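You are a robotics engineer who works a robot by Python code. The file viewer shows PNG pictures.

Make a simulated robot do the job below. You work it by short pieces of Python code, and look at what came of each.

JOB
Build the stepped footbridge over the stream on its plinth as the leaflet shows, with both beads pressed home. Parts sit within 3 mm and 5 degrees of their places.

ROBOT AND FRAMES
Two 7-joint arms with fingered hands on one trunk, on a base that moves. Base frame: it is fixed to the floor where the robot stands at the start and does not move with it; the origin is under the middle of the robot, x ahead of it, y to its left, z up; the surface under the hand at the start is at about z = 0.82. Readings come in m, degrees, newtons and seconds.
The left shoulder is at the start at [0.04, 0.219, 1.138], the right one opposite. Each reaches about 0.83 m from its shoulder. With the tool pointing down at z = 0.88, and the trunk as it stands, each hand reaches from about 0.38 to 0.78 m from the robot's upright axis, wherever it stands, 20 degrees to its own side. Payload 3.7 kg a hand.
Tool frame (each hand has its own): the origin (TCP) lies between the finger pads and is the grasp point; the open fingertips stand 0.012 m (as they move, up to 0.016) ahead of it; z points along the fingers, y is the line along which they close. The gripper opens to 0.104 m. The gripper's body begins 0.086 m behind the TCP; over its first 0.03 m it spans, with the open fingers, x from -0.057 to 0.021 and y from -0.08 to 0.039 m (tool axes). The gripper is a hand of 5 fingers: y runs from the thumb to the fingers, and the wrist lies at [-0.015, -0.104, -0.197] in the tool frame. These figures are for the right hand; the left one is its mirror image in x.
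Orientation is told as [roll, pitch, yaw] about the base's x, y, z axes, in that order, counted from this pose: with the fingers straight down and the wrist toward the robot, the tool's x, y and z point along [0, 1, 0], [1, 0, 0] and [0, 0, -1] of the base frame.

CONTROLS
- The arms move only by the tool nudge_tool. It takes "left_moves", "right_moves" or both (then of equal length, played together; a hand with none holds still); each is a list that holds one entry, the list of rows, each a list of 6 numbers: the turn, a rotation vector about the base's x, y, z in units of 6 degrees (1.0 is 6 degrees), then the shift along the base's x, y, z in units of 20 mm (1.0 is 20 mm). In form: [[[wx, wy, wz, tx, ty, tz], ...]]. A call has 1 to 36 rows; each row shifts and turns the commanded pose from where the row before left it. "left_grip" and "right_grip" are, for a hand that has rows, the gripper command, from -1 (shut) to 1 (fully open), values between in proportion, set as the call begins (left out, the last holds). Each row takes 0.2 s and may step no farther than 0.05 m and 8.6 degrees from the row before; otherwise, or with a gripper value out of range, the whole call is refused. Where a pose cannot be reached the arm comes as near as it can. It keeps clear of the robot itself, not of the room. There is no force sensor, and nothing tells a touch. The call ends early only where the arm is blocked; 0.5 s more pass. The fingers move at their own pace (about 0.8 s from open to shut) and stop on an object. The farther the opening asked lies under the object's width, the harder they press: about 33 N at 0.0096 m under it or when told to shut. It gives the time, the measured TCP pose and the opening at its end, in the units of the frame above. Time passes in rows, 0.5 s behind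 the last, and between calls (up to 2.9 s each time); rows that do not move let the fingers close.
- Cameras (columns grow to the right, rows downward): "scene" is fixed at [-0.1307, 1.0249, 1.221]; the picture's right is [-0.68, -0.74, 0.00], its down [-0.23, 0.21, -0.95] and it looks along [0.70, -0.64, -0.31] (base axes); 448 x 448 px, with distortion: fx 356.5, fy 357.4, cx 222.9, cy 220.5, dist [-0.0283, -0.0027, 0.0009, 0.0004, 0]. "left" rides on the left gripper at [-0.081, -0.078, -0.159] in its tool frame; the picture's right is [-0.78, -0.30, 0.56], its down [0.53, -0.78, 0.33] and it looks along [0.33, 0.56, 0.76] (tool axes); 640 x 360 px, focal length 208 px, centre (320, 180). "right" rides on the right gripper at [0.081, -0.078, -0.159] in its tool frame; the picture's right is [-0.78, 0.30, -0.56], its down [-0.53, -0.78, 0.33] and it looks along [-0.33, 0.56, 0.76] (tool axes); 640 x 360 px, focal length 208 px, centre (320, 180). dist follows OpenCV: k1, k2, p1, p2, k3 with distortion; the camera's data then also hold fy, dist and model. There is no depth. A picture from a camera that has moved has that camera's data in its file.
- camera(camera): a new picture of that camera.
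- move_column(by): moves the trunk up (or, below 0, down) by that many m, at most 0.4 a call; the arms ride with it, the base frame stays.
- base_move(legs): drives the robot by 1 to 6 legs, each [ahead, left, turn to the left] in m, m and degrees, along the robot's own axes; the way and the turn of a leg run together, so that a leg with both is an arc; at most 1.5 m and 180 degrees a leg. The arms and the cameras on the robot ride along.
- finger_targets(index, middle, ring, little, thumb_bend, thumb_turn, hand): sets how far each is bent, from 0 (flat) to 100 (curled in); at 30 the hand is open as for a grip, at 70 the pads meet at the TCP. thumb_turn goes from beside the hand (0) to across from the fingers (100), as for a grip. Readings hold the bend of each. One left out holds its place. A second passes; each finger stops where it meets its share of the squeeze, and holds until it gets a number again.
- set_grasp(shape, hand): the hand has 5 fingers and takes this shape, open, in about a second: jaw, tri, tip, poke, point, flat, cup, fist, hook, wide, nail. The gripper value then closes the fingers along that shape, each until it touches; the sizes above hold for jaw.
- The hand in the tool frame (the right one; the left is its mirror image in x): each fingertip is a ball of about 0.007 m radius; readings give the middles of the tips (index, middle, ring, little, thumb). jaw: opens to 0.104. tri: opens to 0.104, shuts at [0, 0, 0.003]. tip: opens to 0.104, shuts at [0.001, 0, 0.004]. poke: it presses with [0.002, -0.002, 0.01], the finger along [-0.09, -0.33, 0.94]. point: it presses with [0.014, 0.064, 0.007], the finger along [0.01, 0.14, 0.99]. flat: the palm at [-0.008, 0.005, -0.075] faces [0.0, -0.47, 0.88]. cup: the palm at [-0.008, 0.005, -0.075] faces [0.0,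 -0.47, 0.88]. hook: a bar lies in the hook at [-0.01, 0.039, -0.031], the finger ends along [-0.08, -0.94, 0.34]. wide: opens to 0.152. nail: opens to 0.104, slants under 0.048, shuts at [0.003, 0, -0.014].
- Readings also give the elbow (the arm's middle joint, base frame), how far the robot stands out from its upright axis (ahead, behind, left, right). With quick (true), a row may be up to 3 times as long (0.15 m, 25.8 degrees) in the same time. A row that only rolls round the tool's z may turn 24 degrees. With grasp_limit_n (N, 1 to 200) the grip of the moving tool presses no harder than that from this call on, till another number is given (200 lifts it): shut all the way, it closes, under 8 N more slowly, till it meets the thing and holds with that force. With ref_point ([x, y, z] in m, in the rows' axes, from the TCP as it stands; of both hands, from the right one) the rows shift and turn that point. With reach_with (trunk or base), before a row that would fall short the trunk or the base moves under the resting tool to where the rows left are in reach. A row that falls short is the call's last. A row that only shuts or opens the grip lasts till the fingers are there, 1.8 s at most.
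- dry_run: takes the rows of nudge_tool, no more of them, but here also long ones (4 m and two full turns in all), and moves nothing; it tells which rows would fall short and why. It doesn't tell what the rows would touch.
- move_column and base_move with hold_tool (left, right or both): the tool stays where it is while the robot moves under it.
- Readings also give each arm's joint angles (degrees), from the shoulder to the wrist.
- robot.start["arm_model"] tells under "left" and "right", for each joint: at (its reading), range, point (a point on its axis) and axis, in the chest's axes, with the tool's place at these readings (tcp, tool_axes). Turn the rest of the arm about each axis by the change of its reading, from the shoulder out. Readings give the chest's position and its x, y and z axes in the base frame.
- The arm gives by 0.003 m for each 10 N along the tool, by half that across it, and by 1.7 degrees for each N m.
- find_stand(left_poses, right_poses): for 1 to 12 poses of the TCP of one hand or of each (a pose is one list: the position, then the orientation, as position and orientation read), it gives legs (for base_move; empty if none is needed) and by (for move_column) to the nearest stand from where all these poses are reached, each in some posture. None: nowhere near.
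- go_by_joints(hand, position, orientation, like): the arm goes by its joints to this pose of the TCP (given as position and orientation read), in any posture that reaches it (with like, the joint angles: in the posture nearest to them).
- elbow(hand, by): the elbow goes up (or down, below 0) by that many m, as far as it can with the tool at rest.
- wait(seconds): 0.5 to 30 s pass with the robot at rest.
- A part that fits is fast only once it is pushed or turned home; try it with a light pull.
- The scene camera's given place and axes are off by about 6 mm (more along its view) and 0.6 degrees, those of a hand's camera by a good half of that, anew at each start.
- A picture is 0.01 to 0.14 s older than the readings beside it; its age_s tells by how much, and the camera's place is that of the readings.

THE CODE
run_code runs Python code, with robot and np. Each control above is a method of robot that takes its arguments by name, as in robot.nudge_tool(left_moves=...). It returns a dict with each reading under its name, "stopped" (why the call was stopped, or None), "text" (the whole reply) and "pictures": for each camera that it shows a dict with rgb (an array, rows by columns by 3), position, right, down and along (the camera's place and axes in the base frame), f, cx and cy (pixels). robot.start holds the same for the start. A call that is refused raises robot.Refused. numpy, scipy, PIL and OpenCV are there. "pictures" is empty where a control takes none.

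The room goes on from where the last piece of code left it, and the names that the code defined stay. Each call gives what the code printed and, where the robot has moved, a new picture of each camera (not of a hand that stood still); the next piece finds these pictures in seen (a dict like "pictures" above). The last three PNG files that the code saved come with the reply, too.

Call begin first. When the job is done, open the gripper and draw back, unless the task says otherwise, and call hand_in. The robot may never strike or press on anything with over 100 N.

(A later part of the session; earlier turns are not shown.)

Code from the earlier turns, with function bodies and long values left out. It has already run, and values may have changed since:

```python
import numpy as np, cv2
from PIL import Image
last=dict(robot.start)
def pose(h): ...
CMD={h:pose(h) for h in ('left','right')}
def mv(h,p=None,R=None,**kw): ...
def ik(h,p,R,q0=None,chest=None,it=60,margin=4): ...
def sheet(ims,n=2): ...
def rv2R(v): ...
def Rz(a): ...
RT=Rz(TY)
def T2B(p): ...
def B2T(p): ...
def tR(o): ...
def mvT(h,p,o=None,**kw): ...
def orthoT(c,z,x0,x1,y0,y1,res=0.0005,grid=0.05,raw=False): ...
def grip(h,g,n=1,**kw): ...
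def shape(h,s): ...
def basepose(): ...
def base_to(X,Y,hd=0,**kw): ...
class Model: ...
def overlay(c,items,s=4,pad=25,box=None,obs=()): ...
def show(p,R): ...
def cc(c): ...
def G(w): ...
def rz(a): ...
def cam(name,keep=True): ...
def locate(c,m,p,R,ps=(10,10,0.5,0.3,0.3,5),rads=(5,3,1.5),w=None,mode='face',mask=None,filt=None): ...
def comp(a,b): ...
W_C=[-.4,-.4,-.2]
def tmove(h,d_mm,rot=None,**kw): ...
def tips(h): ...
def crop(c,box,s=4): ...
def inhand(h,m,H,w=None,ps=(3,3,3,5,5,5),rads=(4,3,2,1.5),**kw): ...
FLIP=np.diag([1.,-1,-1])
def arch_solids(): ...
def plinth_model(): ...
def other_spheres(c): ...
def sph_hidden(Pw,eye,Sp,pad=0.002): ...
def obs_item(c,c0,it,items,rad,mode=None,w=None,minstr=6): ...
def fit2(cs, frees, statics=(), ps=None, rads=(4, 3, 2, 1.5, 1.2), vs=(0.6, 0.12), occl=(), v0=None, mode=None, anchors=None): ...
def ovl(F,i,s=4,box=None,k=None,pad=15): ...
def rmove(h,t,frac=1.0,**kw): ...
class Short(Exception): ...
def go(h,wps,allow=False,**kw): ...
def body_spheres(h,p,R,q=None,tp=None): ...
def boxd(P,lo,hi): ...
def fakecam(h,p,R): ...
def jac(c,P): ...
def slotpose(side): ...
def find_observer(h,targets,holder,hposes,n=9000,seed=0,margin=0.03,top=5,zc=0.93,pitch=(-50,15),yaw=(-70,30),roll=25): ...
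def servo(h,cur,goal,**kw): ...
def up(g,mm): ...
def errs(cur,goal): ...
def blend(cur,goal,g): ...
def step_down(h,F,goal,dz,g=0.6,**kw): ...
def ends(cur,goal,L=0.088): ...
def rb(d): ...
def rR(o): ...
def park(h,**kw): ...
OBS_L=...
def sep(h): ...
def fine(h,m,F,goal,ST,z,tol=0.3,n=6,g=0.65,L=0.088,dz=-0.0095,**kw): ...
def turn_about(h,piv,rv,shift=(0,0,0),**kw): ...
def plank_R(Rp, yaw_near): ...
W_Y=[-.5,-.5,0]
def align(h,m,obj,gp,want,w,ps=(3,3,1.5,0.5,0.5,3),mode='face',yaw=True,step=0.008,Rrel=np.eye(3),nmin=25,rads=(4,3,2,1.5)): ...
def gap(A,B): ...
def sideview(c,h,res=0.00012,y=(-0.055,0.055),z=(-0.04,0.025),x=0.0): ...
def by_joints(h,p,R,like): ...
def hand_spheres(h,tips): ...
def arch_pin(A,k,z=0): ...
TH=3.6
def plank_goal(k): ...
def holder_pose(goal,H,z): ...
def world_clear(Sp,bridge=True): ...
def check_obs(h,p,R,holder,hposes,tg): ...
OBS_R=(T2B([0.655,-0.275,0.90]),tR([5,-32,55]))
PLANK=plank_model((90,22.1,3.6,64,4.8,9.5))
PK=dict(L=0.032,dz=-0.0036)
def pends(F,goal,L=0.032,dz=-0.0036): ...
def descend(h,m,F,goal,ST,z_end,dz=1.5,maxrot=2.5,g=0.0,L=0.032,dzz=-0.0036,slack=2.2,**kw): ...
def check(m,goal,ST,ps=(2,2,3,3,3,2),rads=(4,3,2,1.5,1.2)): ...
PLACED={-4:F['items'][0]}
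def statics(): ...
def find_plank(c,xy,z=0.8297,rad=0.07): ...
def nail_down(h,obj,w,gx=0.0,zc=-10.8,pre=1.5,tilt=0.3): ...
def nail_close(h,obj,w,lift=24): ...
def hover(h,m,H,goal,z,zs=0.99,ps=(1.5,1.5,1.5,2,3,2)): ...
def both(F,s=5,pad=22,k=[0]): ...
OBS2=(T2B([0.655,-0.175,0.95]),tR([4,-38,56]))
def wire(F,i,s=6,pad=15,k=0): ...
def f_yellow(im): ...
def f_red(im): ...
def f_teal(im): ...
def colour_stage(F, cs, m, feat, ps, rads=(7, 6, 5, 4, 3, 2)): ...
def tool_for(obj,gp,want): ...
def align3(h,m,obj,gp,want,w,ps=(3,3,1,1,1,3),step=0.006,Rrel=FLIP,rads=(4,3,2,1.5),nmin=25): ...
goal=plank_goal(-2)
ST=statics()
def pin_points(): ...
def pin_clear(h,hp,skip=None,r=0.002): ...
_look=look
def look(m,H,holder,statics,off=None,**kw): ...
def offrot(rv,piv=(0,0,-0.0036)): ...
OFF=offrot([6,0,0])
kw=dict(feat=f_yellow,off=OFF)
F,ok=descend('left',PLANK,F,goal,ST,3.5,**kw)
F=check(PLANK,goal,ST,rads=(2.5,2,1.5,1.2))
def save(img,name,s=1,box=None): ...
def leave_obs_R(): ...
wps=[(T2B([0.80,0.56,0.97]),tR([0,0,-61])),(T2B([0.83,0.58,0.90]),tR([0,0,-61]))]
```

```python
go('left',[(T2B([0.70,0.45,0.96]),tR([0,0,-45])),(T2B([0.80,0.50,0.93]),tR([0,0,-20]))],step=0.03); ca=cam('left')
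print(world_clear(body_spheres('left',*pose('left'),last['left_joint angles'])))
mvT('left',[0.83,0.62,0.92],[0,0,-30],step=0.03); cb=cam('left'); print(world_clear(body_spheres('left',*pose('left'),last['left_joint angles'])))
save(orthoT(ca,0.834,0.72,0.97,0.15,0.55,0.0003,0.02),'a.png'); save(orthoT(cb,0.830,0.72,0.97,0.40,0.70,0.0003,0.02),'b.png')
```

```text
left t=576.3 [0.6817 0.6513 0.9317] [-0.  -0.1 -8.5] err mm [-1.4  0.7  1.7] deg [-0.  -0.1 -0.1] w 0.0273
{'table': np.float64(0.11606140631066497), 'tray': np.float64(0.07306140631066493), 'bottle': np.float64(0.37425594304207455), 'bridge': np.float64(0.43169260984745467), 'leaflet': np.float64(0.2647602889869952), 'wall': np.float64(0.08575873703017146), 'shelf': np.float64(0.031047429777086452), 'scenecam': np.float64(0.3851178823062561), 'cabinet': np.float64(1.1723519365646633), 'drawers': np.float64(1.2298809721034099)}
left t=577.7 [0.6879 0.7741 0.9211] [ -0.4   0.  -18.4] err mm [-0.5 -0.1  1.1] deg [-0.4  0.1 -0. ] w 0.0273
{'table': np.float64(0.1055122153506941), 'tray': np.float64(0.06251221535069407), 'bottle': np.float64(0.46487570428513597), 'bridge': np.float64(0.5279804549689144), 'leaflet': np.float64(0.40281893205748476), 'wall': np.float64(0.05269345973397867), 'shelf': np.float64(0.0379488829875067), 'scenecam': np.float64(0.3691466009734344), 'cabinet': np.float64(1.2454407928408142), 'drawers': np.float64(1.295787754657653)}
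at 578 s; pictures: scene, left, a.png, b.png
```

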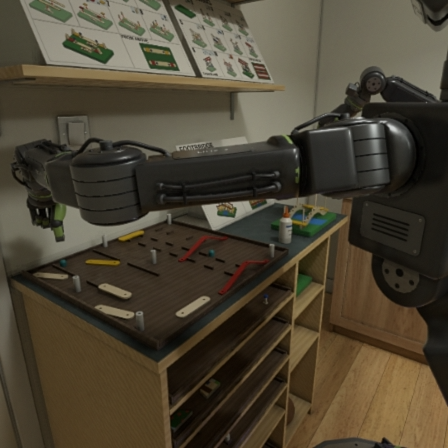

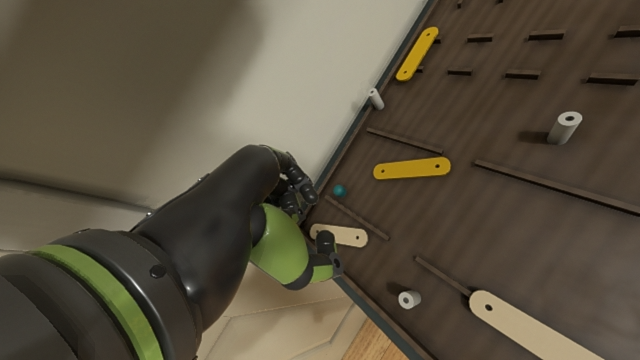

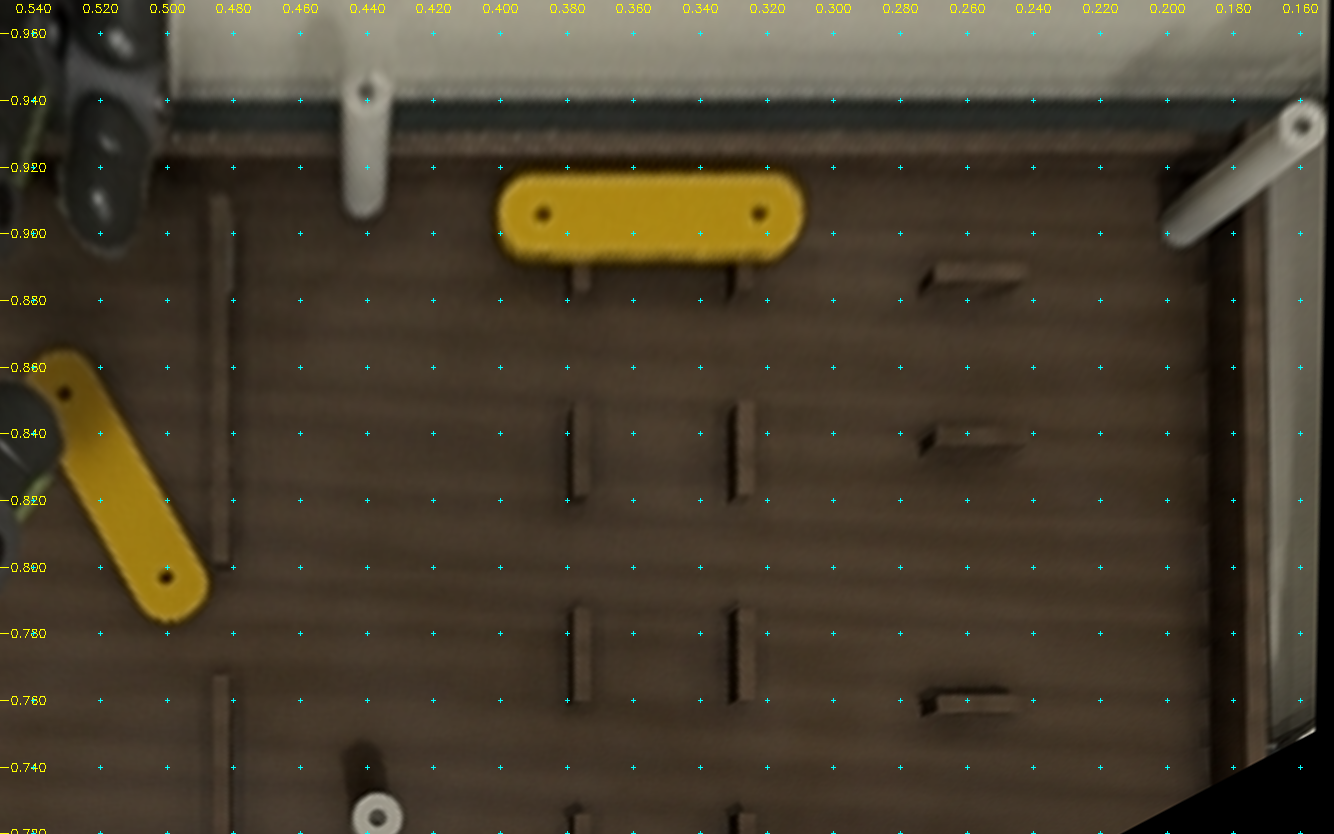

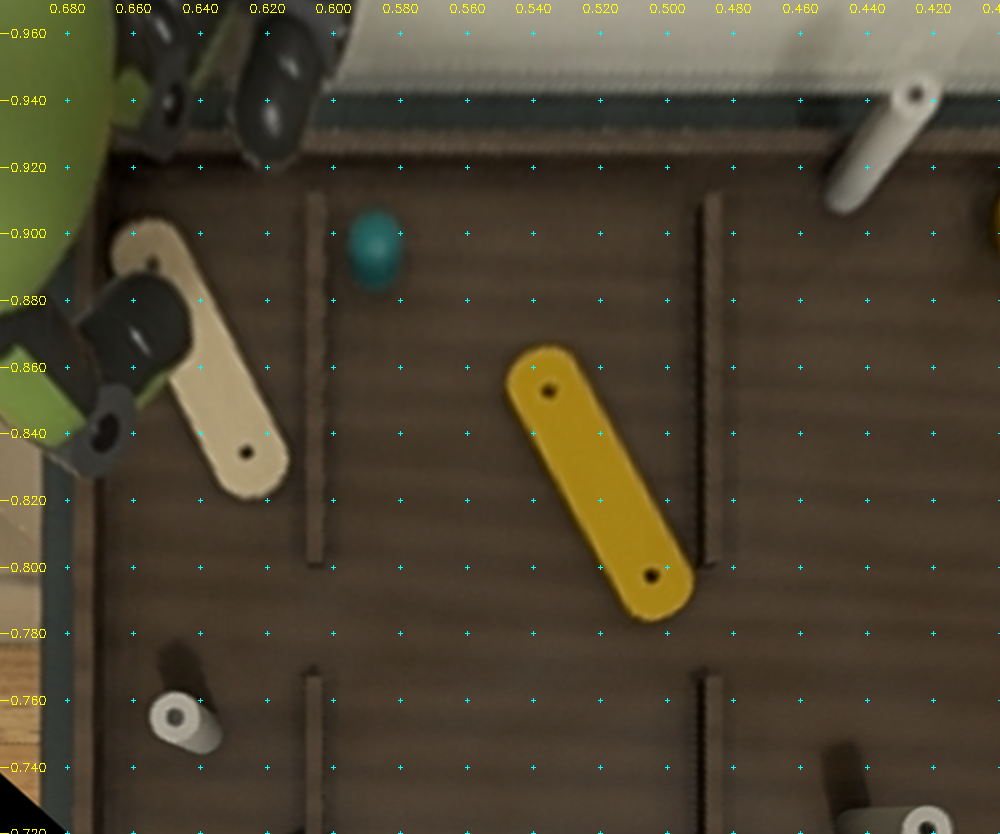

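```python
p1,R1,o=locate(cb,PLANK,T2B([0.825,0.520,0.8297]),RT@Rz(29),ps=(4,4,0.7,0.3,0.3,3),w=W_Y); print(show(p1,R1),o['e'],o['n'])
shape('left','tri'); grip('left',G(0.045),n=2,grasp_limit_n=200); print(tips('left'))
Rg,R1=plank_R(R1,-61); gp=np.array([0.006,0,0]); yf=(tips('left')[0][1]+tips('left')[1][1])/2
want=[0,yf-21,30]
mv('left',*tool_for((p1,R1),gp,[0,yf-21,60]),step=0.02)
obj,c,o,t=align('left',PLANK,(p1,R1),gp,[0,yf-21,20],W_Y,ps=(5,5,0.7,0.3,0.3,3),Rrel=FLIP)
obj,c,o,t=align('left',PLANK,obj,gp,[0,yf-21,9.3],W_Y,ps=(3,3,0.7,0.3,0.3,3),Rrel=FLIP,step=0.004)
obj,c,o,t=align('left',PLANK,obj,gp,None,W_Y,ps=(3,3,0.7,0.3,0.3,3),Rrel=FLIP); print(pose('left')[0][2],CMD['left'][0][2])
ims=[crop(c,(250,150,430,300),4)]
tmove('left',[0,-35,0],step=0.004)
c=cam('left'); ims.append(crop(c,(250,150,430,300),4))
tmove('left',[0,4,0],step=0.004,quiet=True); tmove('left',[0,0,-35],step=0.012)
c=cam('left'); ims.append(crop(c,(250,150,430,300),4))
save(sheet(ims,3),'a.png')
```

```text
(array([825.4, 519.9, 829.4]), array([-0. ,  0.1, 29. ])) 0.13071665882179578 86
[[-9.2, 29.2, 4.3], [8.7, 29.1, 3.9], [-0.1, -30.6, 2.8]]
left t=582.2 [0.7043 0.684  0.8898] [ -0.2  -0.2 -49.5] err mm [ 1.  -1.4  0.5] deg [-0.2 -0.  -0.1] w 0.0446
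 seen [-0.9  6.8 61.4] ang -0.3 e 0.14 n 80
 seen [ 0.7  8.9 20.5] ang -0.3 e 0.13 n 80
 seen [-0.1  8.5  8.3] ang 0.3 e 0.10 n 76
0.8379 0.8367268285123004
left t=586.9 [0.6791 0.7098 0.8384] [ -0.1  -0.2 -49.1] err mm [-0.6 -2.2  1.7] deg [-0.2 -0.1 -0.2] w 0.0445
left t=588.6 [0.6824 0.7077 0.8752] [ -0.1  -0.2 -49.1] err mm [ 0.1 -1.3  3.5] deg [-0.2 -0.1 -0.2] w 0.046
at 589 s; pictures: scene, left, a.png
```

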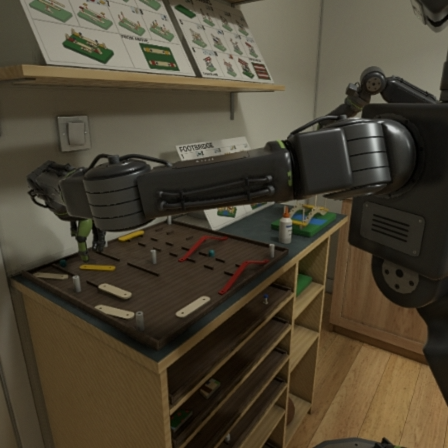

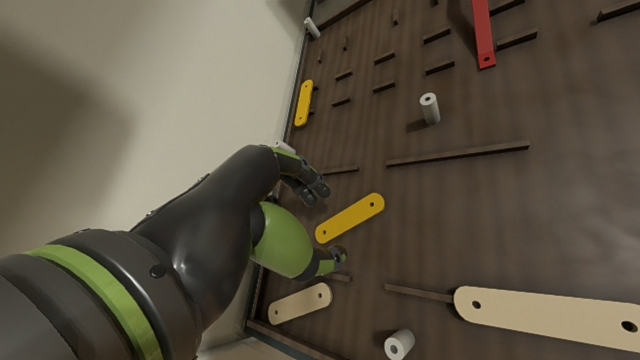

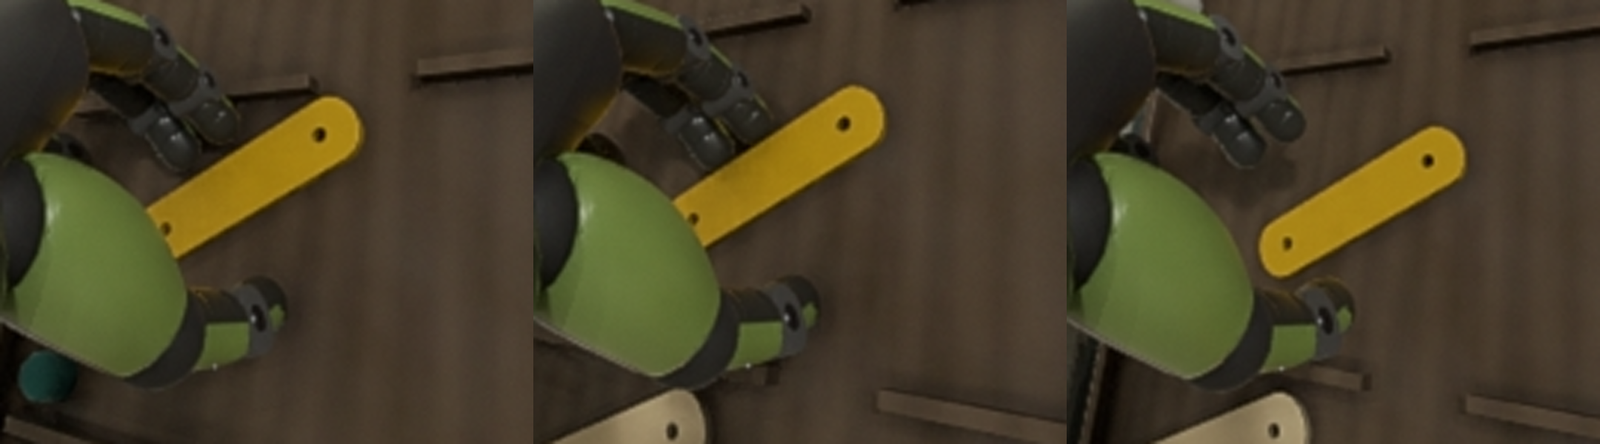

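```python
import inspect
names=['go','mv','mvT','tmove','turn_about','servo','pose','last','rd','grip','G','shape','tips','sep','base_to','basepose','rb','rR','park','by_joints','ik','fk','body_spheres','world_clear','gap','check_obs','find_observer','cam','cc','ctool','proj','bp','tri','orthoT','planeview','sideview','crop','sheet','save','overlay','ovl','wire','Model','solid','circ','locate','align','align3','tool_for','inhand','fit_static','fit2','look','check','hover','fine','descend','errs','pends','up','comp','inv','rel','show','plank_R','find_plank','nail_down','nail_close','arch_pin','plank_goal','holder_pose','statics','offrot','pin_clear','leave_obs_R','f_yellow','f_red','f_teal','T2B','B2T','tR']
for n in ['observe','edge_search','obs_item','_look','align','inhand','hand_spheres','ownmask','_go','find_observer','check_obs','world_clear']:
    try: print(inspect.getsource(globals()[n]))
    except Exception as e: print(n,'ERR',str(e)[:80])
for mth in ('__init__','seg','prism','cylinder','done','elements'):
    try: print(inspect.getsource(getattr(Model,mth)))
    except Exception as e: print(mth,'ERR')
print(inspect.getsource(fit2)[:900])
print('PK',PK,'W_Y',W_Y,'W_C',W_C,'TH',TH)
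print('OBS_R',show(*OBS_R) if len(OBS_R)==2 else OBS_R); print('OBS2',show(*OBS2)); print([show(*o) for o in OBS_L])
```

```text
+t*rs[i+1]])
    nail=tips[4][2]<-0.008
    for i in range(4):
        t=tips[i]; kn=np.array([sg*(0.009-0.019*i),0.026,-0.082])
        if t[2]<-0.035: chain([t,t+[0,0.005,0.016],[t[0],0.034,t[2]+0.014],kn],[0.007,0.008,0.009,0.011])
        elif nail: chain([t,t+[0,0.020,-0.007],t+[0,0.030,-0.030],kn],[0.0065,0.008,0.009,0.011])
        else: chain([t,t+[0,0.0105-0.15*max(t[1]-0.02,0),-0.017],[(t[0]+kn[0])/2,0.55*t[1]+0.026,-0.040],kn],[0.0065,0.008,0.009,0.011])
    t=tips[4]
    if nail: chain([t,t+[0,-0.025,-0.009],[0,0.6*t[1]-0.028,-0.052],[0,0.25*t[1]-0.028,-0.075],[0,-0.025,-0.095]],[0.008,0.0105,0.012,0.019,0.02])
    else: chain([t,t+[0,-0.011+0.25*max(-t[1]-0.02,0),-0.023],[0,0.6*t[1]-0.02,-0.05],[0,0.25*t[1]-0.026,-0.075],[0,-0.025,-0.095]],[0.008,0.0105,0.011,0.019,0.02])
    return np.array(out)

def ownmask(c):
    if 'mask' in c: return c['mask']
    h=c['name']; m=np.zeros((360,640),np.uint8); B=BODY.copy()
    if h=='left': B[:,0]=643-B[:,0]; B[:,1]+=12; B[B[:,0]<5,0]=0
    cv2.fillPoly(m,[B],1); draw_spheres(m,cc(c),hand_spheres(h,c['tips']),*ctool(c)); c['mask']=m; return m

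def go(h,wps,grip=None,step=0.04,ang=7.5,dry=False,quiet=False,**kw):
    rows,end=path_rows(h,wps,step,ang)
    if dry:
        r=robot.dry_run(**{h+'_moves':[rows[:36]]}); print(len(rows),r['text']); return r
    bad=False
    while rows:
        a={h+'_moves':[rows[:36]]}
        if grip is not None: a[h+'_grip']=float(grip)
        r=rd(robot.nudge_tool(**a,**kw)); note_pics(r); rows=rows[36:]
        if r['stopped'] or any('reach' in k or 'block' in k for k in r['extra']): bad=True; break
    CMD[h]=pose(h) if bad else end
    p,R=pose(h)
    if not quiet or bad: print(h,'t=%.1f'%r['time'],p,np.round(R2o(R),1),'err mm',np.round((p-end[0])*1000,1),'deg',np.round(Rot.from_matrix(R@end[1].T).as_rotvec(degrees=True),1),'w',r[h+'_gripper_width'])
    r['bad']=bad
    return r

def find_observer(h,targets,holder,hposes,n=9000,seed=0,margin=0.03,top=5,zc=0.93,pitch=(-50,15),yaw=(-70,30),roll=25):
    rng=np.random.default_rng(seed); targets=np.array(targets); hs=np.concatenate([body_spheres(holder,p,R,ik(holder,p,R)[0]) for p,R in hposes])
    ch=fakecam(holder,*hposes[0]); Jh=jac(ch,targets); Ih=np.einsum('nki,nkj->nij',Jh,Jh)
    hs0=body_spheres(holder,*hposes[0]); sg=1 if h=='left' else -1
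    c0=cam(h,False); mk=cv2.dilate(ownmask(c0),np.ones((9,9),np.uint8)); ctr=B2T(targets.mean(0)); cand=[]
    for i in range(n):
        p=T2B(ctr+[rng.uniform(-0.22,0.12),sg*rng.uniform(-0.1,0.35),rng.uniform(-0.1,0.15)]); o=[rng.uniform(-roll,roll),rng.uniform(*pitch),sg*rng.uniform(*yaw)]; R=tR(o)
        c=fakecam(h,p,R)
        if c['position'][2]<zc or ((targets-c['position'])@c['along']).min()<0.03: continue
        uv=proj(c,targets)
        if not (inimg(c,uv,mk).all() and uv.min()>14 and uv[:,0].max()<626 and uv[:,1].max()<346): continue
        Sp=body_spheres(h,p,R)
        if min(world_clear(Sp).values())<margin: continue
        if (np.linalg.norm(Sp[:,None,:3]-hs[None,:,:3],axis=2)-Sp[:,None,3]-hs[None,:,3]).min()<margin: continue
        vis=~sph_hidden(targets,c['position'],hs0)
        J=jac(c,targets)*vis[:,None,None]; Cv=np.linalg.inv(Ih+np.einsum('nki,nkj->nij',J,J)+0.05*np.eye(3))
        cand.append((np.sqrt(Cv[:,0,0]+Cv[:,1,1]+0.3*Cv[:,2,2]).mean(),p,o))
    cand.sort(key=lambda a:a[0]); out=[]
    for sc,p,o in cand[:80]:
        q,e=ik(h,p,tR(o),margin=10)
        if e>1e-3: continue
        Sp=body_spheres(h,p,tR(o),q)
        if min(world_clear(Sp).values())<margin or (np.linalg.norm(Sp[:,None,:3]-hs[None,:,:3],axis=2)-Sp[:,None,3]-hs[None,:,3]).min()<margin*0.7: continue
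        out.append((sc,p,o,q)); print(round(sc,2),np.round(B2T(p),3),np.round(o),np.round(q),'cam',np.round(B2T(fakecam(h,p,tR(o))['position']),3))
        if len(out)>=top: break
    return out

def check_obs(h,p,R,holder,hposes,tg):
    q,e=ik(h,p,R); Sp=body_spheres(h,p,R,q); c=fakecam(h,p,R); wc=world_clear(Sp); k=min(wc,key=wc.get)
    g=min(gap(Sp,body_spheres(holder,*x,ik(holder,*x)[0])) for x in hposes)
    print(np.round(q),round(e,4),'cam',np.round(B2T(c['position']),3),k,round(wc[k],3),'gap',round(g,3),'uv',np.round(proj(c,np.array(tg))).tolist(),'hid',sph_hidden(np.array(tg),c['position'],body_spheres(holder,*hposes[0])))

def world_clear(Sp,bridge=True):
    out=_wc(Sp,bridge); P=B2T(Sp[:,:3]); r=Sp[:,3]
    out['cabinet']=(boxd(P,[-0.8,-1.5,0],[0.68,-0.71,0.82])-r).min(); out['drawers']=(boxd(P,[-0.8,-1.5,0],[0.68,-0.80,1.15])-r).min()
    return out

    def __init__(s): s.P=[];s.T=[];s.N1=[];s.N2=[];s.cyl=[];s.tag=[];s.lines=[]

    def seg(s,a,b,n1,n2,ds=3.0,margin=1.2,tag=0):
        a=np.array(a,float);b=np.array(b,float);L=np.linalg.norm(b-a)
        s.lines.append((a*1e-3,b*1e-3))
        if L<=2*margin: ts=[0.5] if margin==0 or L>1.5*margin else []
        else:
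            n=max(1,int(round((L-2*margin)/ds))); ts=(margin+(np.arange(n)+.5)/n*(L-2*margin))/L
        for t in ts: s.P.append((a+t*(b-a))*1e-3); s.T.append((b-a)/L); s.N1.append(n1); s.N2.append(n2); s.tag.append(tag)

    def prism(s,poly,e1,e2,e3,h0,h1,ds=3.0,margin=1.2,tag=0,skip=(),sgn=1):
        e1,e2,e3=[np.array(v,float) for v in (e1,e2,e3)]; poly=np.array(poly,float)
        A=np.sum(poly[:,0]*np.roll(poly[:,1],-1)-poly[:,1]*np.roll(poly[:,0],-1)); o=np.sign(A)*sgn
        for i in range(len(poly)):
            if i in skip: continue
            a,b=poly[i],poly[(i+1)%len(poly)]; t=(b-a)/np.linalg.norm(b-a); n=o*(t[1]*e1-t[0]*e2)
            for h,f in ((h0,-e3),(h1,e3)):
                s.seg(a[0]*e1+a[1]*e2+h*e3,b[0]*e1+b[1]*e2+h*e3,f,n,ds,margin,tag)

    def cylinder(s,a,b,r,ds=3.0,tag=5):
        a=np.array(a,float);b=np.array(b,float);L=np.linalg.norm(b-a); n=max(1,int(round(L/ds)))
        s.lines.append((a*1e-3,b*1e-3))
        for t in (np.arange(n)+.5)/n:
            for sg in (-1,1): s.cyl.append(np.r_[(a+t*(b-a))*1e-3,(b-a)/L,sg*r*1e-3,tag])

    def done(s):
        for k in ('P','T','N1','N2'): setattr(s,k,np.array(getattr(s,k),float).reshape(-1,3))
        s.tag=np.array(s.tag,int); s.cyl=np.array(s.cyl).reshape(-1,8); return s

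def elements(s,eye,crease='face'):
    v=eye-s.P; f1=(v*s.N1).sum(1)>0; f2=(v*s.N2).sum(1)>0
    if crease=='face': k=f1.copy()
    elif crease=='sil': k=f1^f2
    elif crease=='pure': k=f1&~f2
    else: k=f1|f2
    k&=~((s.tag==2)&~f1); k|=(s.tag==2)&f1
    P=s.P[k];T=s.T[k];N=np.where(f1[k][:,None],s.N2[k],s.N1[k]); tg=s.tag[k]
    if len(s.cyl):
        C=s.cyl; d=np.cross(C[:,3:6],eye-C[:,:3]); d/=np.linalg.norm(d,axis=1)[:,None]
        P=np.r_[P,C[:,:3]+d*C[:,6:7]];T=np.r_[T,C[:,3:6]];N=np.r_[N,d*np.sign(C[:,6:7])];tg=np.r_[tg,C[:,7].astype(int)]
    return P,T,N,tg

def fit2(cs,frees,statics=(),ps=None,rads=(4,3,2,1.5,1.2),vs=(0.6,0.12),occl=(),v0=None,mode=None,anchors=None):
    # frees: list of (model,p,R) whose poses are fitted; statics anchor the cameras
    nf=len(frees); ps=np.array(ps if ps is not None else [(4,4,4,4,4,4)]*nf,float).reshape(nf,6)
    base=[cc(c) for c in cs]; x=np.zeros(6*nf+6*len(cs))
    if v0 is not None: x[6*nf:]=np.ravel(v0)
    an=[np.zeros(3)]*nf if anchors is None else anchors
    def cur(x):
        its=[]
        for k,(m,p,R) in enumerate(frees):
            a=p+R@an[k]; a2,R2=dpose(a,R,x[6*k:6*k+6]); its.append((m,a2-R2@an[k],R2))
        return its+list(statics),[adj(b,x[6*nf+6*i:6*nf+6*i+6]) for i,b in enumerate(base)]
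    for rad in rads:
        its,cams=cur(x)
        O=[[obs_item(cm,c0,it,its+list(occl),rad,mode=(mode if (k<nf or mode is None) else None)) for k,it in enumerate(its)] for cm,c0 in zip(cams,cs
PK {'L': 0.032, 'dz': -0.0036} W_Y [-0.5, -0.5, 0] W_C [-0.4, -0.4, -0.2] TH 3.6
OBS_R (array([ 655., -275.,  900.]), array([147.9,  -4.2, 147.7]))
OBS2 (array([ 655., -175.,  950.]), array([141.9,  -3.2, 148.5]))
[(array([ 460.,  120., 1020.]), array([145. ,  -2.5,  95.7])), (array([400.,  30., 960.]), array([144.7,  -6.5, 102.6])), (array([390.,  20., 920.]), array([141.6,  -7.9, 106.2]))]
at 589 s; pictures: none, as the robot has not moved
```

```python
c=cam('left'); s0=cam('scene'); save(c['rgb'],'a.png',2); save(s0['rgb'],'b.png',2)
print(show(*pose('left')),show(*obj),last['left_joint angles'])
```

```text
(array([810.8, 556. , 875.2]), array([179.8,   0.1,  29.3])) (array([825.6, 518.7, 829.6]), array([-0.3,  0.2, 29. ])) [69.9, 65.3, -70.5, 54.9, 112.6, -62.3, -55.6]
at 589 s; pictures: a.png, b.png
```

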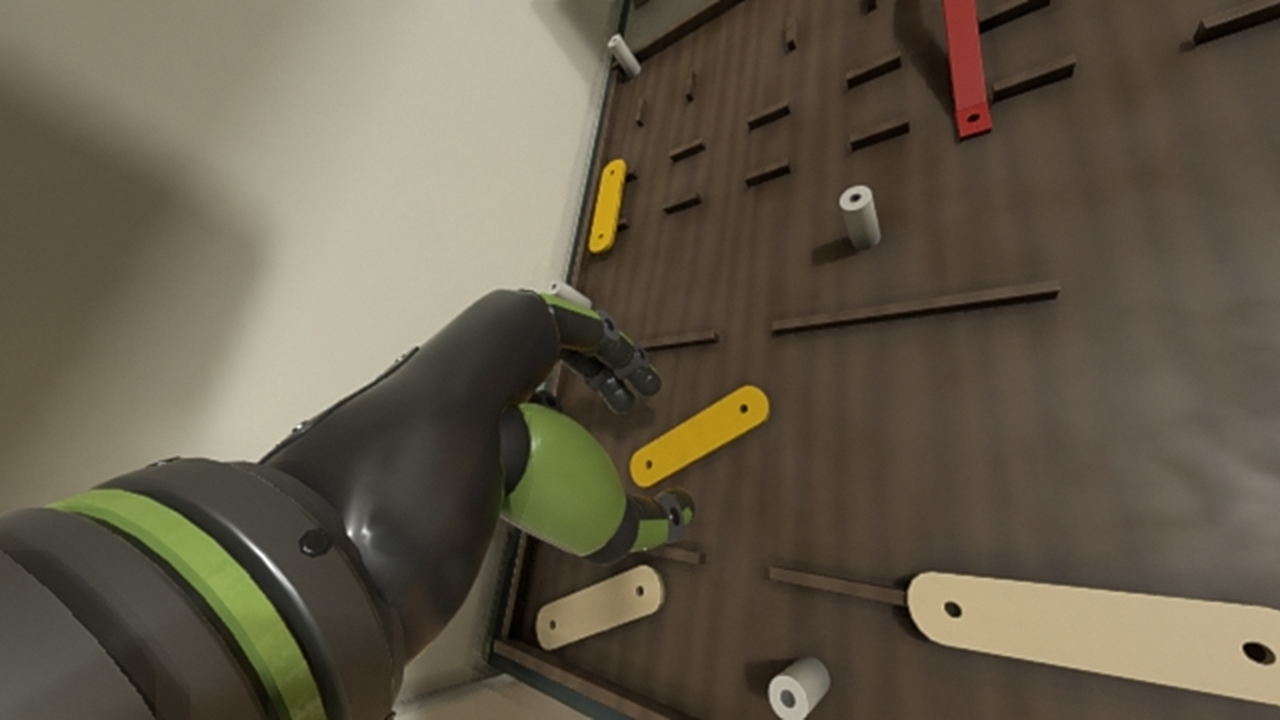

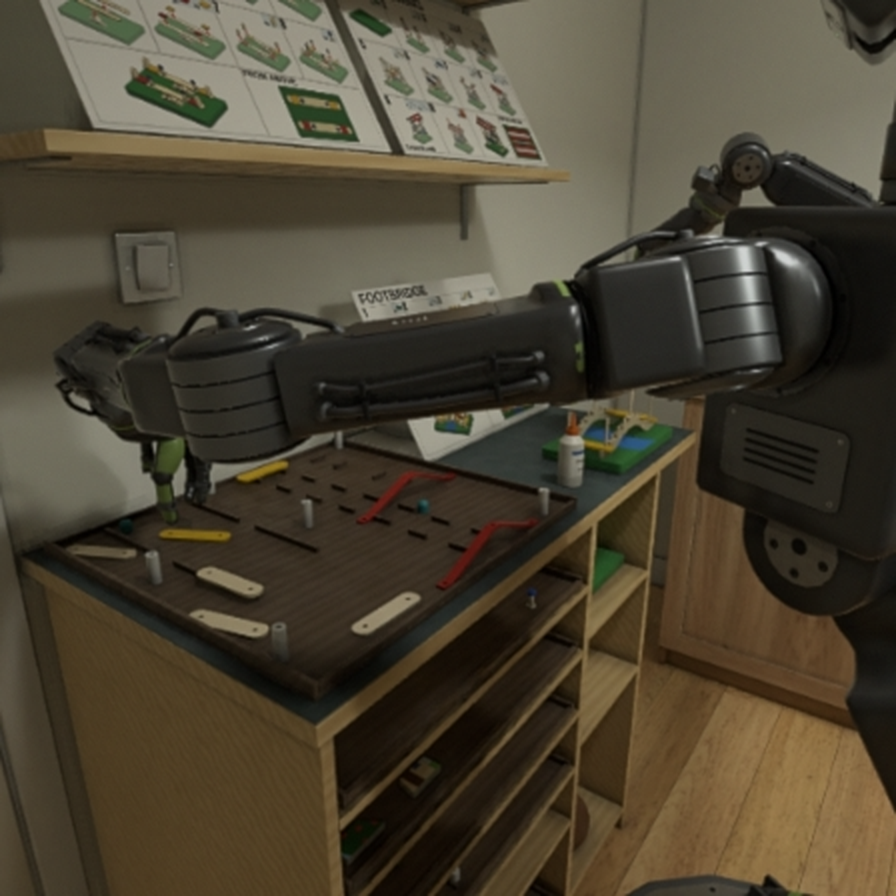

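```python
shape('left','nail'); grip('left',G(0.030),n=2,grasp_limit_n=200)
c=cam('left'); p1,R1,o=locate(c,PLANK,T2B([0.811,0.546,0.8297]),obj[1],ps=(10,10,0.7,0.3,0.3,6),rads=(8,6,4,3,2,1.5),w=W_Y)
print(show(p1,R1),o['e'],o['n'],tips('left')); save(overlay(cc(c),[(PLANK,p1,R1)],5,obs=[o]),'a.png')
```

```text
(array([809.5, 545. , 829.9]), array([-0.4,  0.2, 29.4])) 0.10383949628169614 66 [[-2.3, 22.5, -14.1], [8.9, -3.6, -47.5], [-1.4, -21.8, -15.3]]
at 592 s; pictures: scene, left, a.png
```

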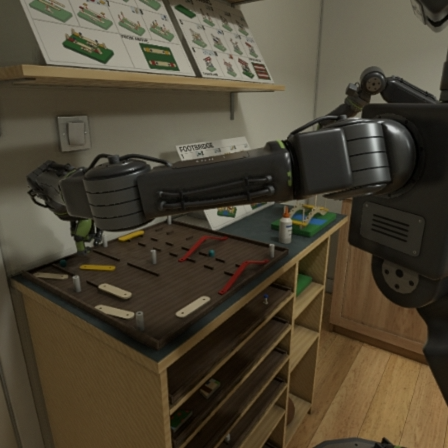

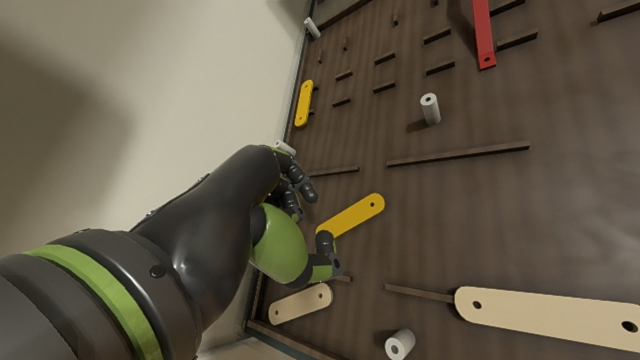

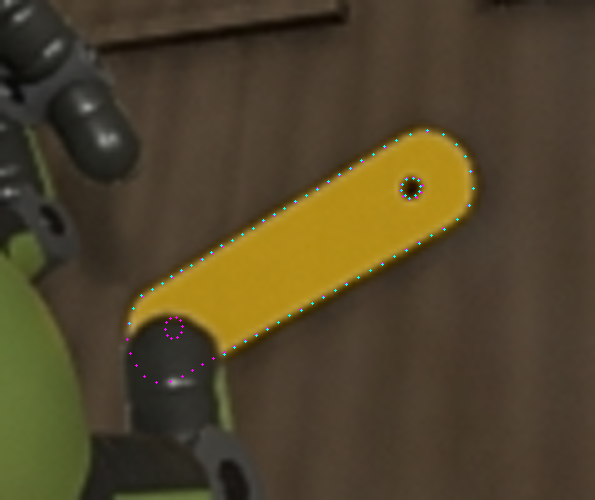

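```python
Rg,Rp=plank_R(R1,-61); obj=(p1,Rp)
pg,_=tool_for((p1,Rp),np.zeros(3),[-2.5,-0.6,22]); mv('left',pg,Rg,step=0.01)
obj,c,t=nail_down('left',obj,W_Y)
save(sheet([sideview(c,'left'),overlay(cc(c),[(PLANK,*obj)],4)],2),'a.png')
```

```text
left t=592.7 [0.686  0.6963 0.8536] [ -0.2  -0.1 -49.1] err mm [ 0.3 -1.7  1.7] deg [-0.2  0.1 -0.1] w 0.0304
 seen [-2.  -3.  22.6] ang -0.1 e 0.08 n 63
 seen [-0.7  0.5  2.7] ang -0.1 e 0.07 n 52
 seen [-1.8 -0.3 -7.1] ang -0.2 e 0.11 n 51
 seen [ -2.8  -0.2 -10.6] ang -0.0 e 0.08 n 54
 cmd z 0.8152 read 0.819 0.8192
at 595 s; pictures: scene, left, a.png
```

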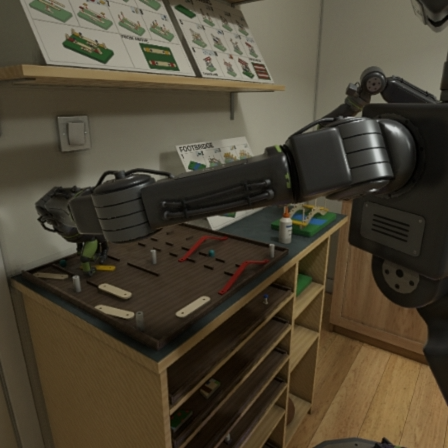

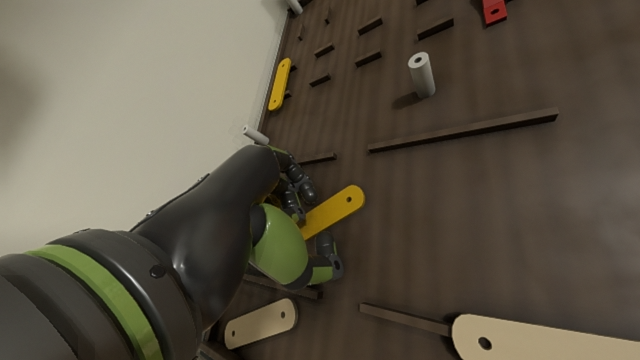

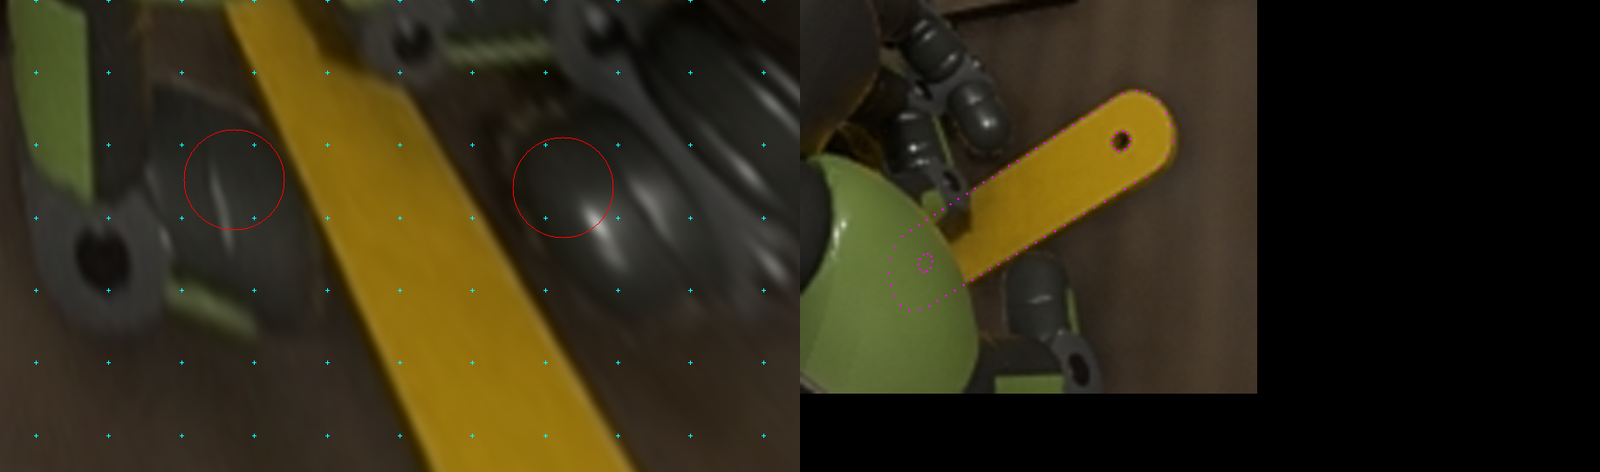

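```python
HL=nail_close('left',obj,W_Y); print(tips('left'))
```

```text
closed 0.0184 sep 32.1
 lifted sep 32.1
in hand [-3.  -0.2 -9.4] shift [-0.5 -0.2  0.8] rot [-1.   6.4  0.3] e 0.13 n 44
[[-2.1, 15.4, -13.1], [8.7, -2.4, -56.7], [-1.9, -16.7, -14.6]]
at 598 s; pictures: scene, left, a.png
```

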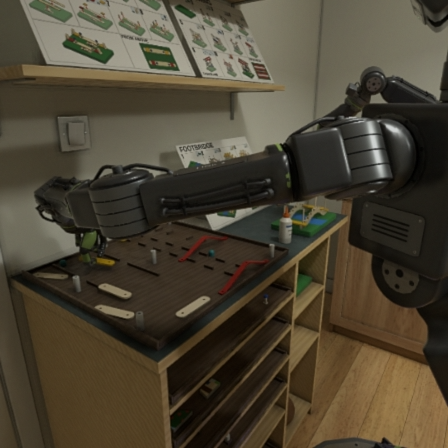

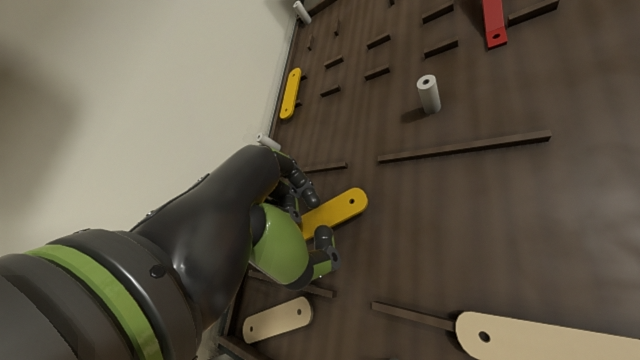

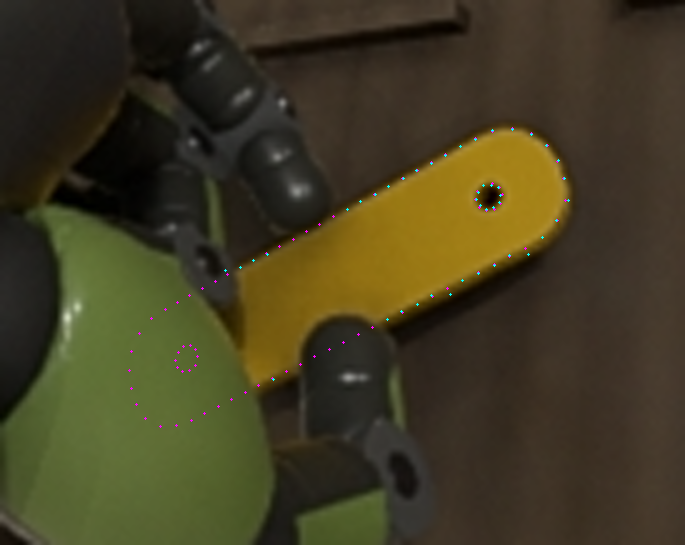

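```python
p,R=CMD['left']
go('left',[(np.r_[p[:2],0.93],R),(T2B([0.66,0.50,0.95]),tR([0,0,-50]))],step=0.02,ang=5)
park('left',step=0.025,ang=5); print(sep('left'))
HL,c,cur,o=inhand('left',PLANK,HL,W_Y,ps=(2,2,2,4,6,4))
print(basepose(),show(*pose('right')),last['stands out'])
```

```text
left t=601.0 [0.5448 0.6185 0.9527] [ -0.4   0.1 -38.6] err mm [-1.2 -4.   2.7] deg [-0.3  0.3 -0.2] w 0.0172
left t=604.5 [0.5882 0.416  1.0609] [  0.    0.  -13.5] err mm [-1.8 -3.3  0.9] deg [ 0.   0.  -0.1] w 0.0171
32.1
in hand [-3.  -0.8 -9. ] shift [ 0.  -0.6  0.4] rot [-5.8  3.   2. ] e 0.16 n 43
(array([0.1065, 0.3306]), -25.0) (array([ 471.1,  -77. , 1079.1]), array([-179.8,   -0.1,   85.3])) [0.578, 0.356, 0.519, 0.541]
at 605 s; pictures: scene, left
```

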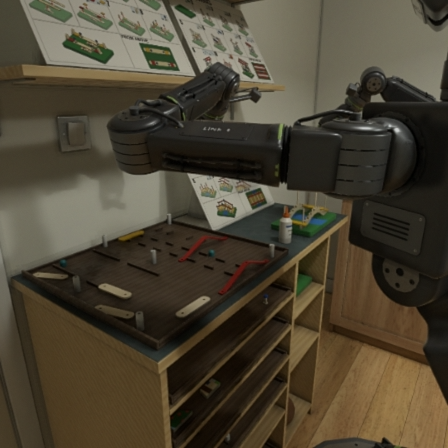

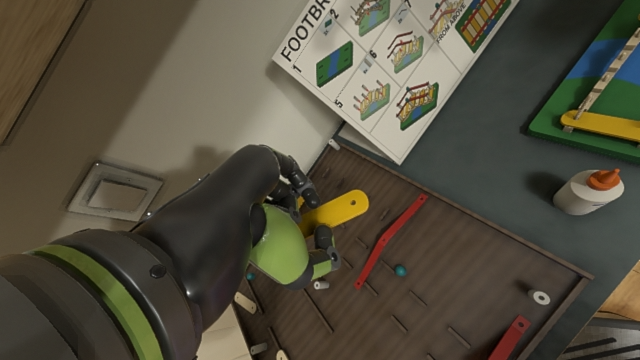

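```python
base_to(0.02,0.1,-25); base_to(0.02,-0.12,0); print(sep('left'))
goal=plank_goal(2); hp=holder_pose(goal,HL,10); print(show(*goal),show(*hp))
# make sure that the plank's sense fits the hand's yaw of -90
print(show(*comp((T2B([0.538,-0.04,0.9]),tR([0,0,-90])),HL)))
tg=[comp(up(goal,10),(np.array([s*0.032,0,0]),np.eye(3)))[0] for s in (1,-1)]
for ob in (OBS_R,OBS2): check_obs('right',*ob,'left',[hp],tg)
print(pin_clear('left',holder_pose(goal,HL,3)),pin_clear('left',holder_pose(goal,HL,10)))
```

```text
base (array([0.0216, 0.104 ]), -25.1) t 606.9 [0.578, 0.356, 0.518, 0.542]
base (array([ 0.0215, -0.1198]), 0.7000000000000011) t 610.5 [0.578, 0.356, 0.518, 0.542]
32.4
(array([538.1, -40.1, 873.5]), array([ 0. ,  0. , -0.3])) (array([539.6, -39.6, 874. ]), array([-172.3,    9.3,    2.8]))
(array([535. , -39.2, 909. ]), array([-7.3, -9.6, -1.8]))
[ 55.  38. -49.  65. 116. -48. -60.] 0.0001 cam [ 0.512 -0.363  0.999] bridge 0.06 gap 0.173 uv [[181.0, 87.0], [113.0, 59.0]] hid [False False]
[ 58.  32. -52.  74. 108. -37. -48.] 0.0 cam [ 0.506 -0.271  1.032] bridge 0.016 gap 0.083 uv [[170.0, 169.0], [84.0, 151.0]] hid [ True False]
(np.float64(-0.3), array([ 21.,  44., -49.])) (np.float64(-0.4), array([ 21.,  44., -50.]))
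at 610 s; pictures: scene, right, left
```

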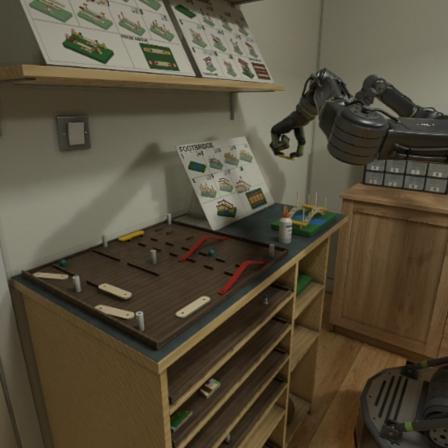

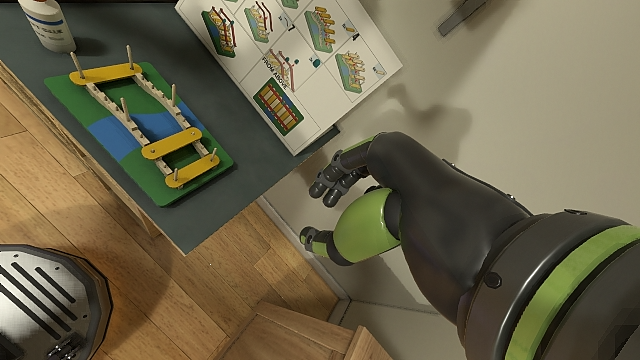

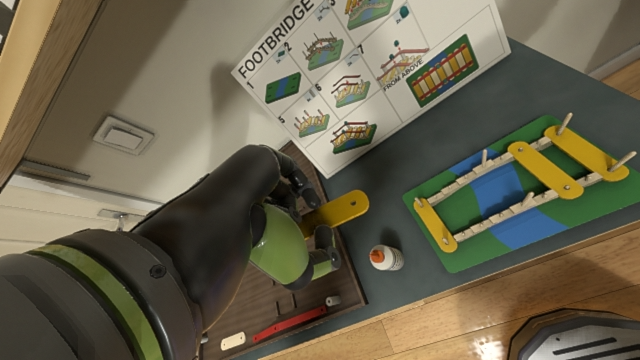

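```python
go('right',[(T2B([0.62,-0.33,1.0]),tR([5,-20,45])),OBS_R],step=0.025)
Hn=(HL[0],HL[1]); 
go('left',[(T2B([0.54,-0.03,1.0]),tR([0,0,-90])),(T2B([0.54,-0.03,0.945]),tR([0,0,-90]))],step=0.02,ang=6)
F=look(PLANK,HL,'left',statics(),ps=(2,2,2,6,5,3),feat=f_yellow); F=look(PLANK,F['H'],'left',statics(),ps=(1.5,1.5,1.5,4,3,2),feat=f_yellow)
print(errs(F['cur'],goal),sep('left')); save(sheet([wire(F,0),wire(F,1)]),'a.png')
```

```text
right t=612.9 [ 0.6966 -0.135   0.9013] [  4.9 -32.1  66.5] err mm [-0.3  2.7  1.3] deg [ 0.1 -0.1 -0.2] w 0.026
left t=617.2 [0.5351 0.0808 0.9443] [ -0.2  -0.3 -78.3] err mm [ 0.1  1.6 -0.7] deg [-0.3  0.1  0.1] w 0.0168
 hand shift [-0.1  0.7  0.7] [ 5.9  5.8 -3.7] e 0.20 [48, 49]
 hand shift [-0.   0.   0.1] [ 0.   0.1 -0. ] e 0.20 [48, 47]
(array([ 2.5, 11.3, 80. ]), array([ -1.38, -15.04,   0.83])) 32.4
at 617 s; pictures: scene, right, left, a.png
```

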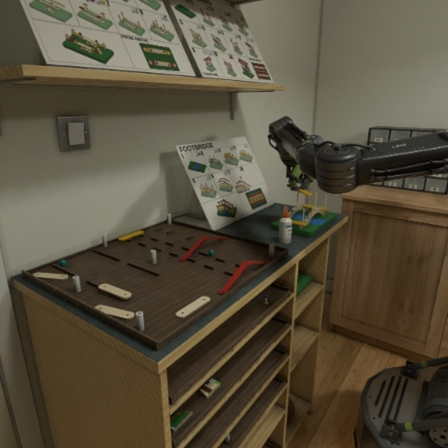

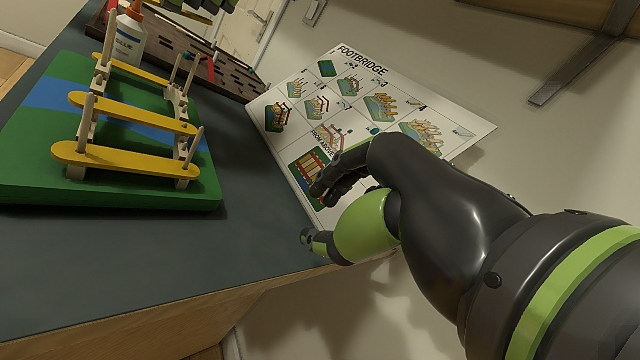

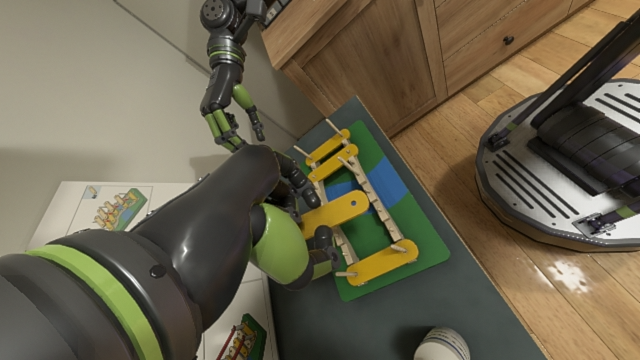

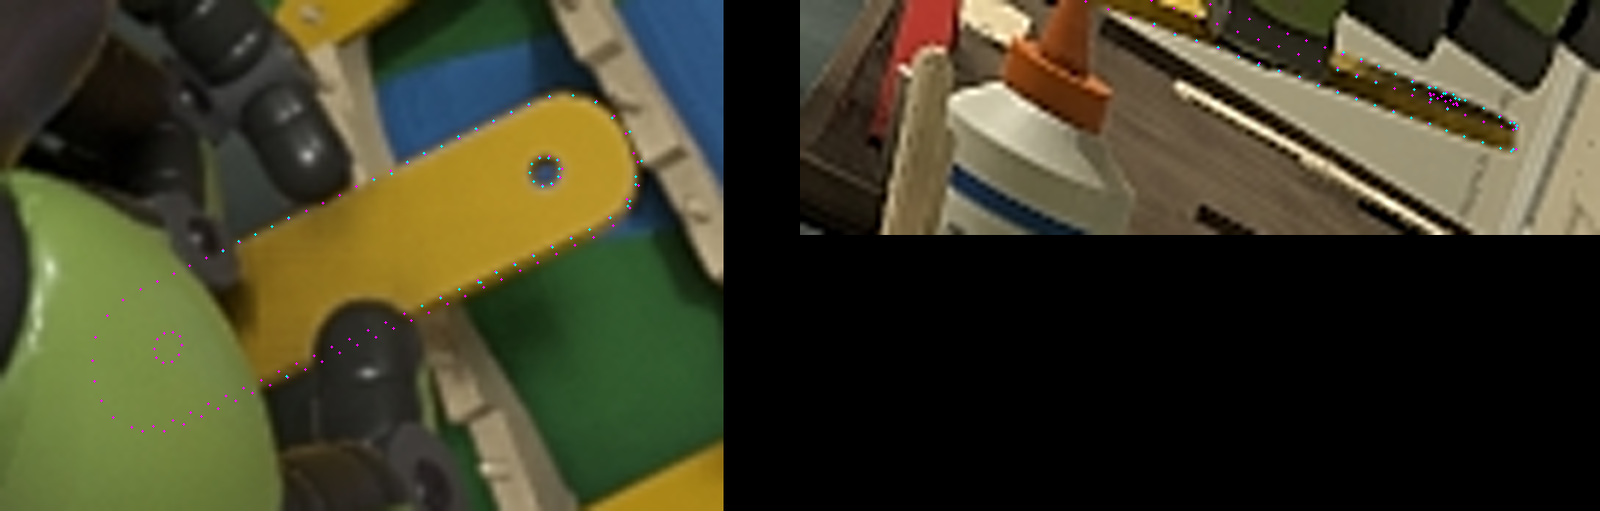

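```python
HL=F['H']
for rx_ in (0,-3,-5,-7):
  for ry_ in (0,-3):
    OFF=offrot([rx_,ry_,0]); g2=comp(goal,OFF); hp=holder_pose(g2,HL,3)
    print(rx_,ry_,[pin_clear('left',holder_pose(g2,HL,z)) for z in (3,10,25)],np.round(ik('left',*hp)[0]))
```

```text
0 0 [(np.float64(3.4), array([ 19.,  47., -50.])), (np.float64(3.5), array([ 20.,  47., -47.])), (np.float64(3.4), array([ 20.,  47., -48.]))] [ 72.  21. -70.  57. 107. -84. -56.]
0 -3 [(np.float64(2.7), array([ 21.,  47., -49.])), (np.float64(2.7), array([ 21.,  47., -50.])), (np.float64(2.7), array([ 21.,  47., -51.]))] [ 71.  23. -70.  61. 106. -81. -55.]
-3 0 [(np.float64(5.2), array([ 20.,  49., -47.])), (np.float64(5.2), array([ 20.,  49., -48.])), (np.float64(5.2), array([ 19.,  49., -49.]))] [ 71.  22. -69.  57. 109. -83. -58.]
-3 -3 [(np.float64(4.6), array([ 21.,  49., -50.])), (np.float64(4.6), array([ 22.,  49., -47.])), (np.float64(4.6), array([ 22.,  49., -48.]))] [ 70.  24. -69.  61. 107. -81. -57.]
-5 0 [(np.float64(6.5), array([ 20.,  50., -46.])), (np.float64(6.4), array([ 20.,  50., -47.])), (np.float64(6.4), array([ 20.,  50., -48.]))] [ 70.  23. -68.  56. 110. -83. -59.]
-5 -3 [(np.float64(5.9), array([ 22.,  50., -48.])), (np.float64(5.9), array([ 21.,  50., -49.])), (np.float64(6.0), array([ 22.,  50., -46.]))] [ 69.  24. -68.  61. 109. -80. -58.]
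-7 0 [(np.float64(6.7), array([ 19., -45., -46.])), (np.float64(7.8), array([ 21.,  51., -45.])), (np.float64(7.7), array([ 20.,  52., -46.]))] [ 69.  23. -67.  56. 111. -83. -60.]
-7 -3 [(np.float64(7.3), array([ 22.,  52., -47.])), (np.float64(7.2), array([ 22.,  52., -48.])), (np.float64(7.5), array([ 23.,  51., -45.]))] [ 69.  25. -67.  60. 110. -80. -60.]
at 617 s; pictures: none, as the robot has not moved
```

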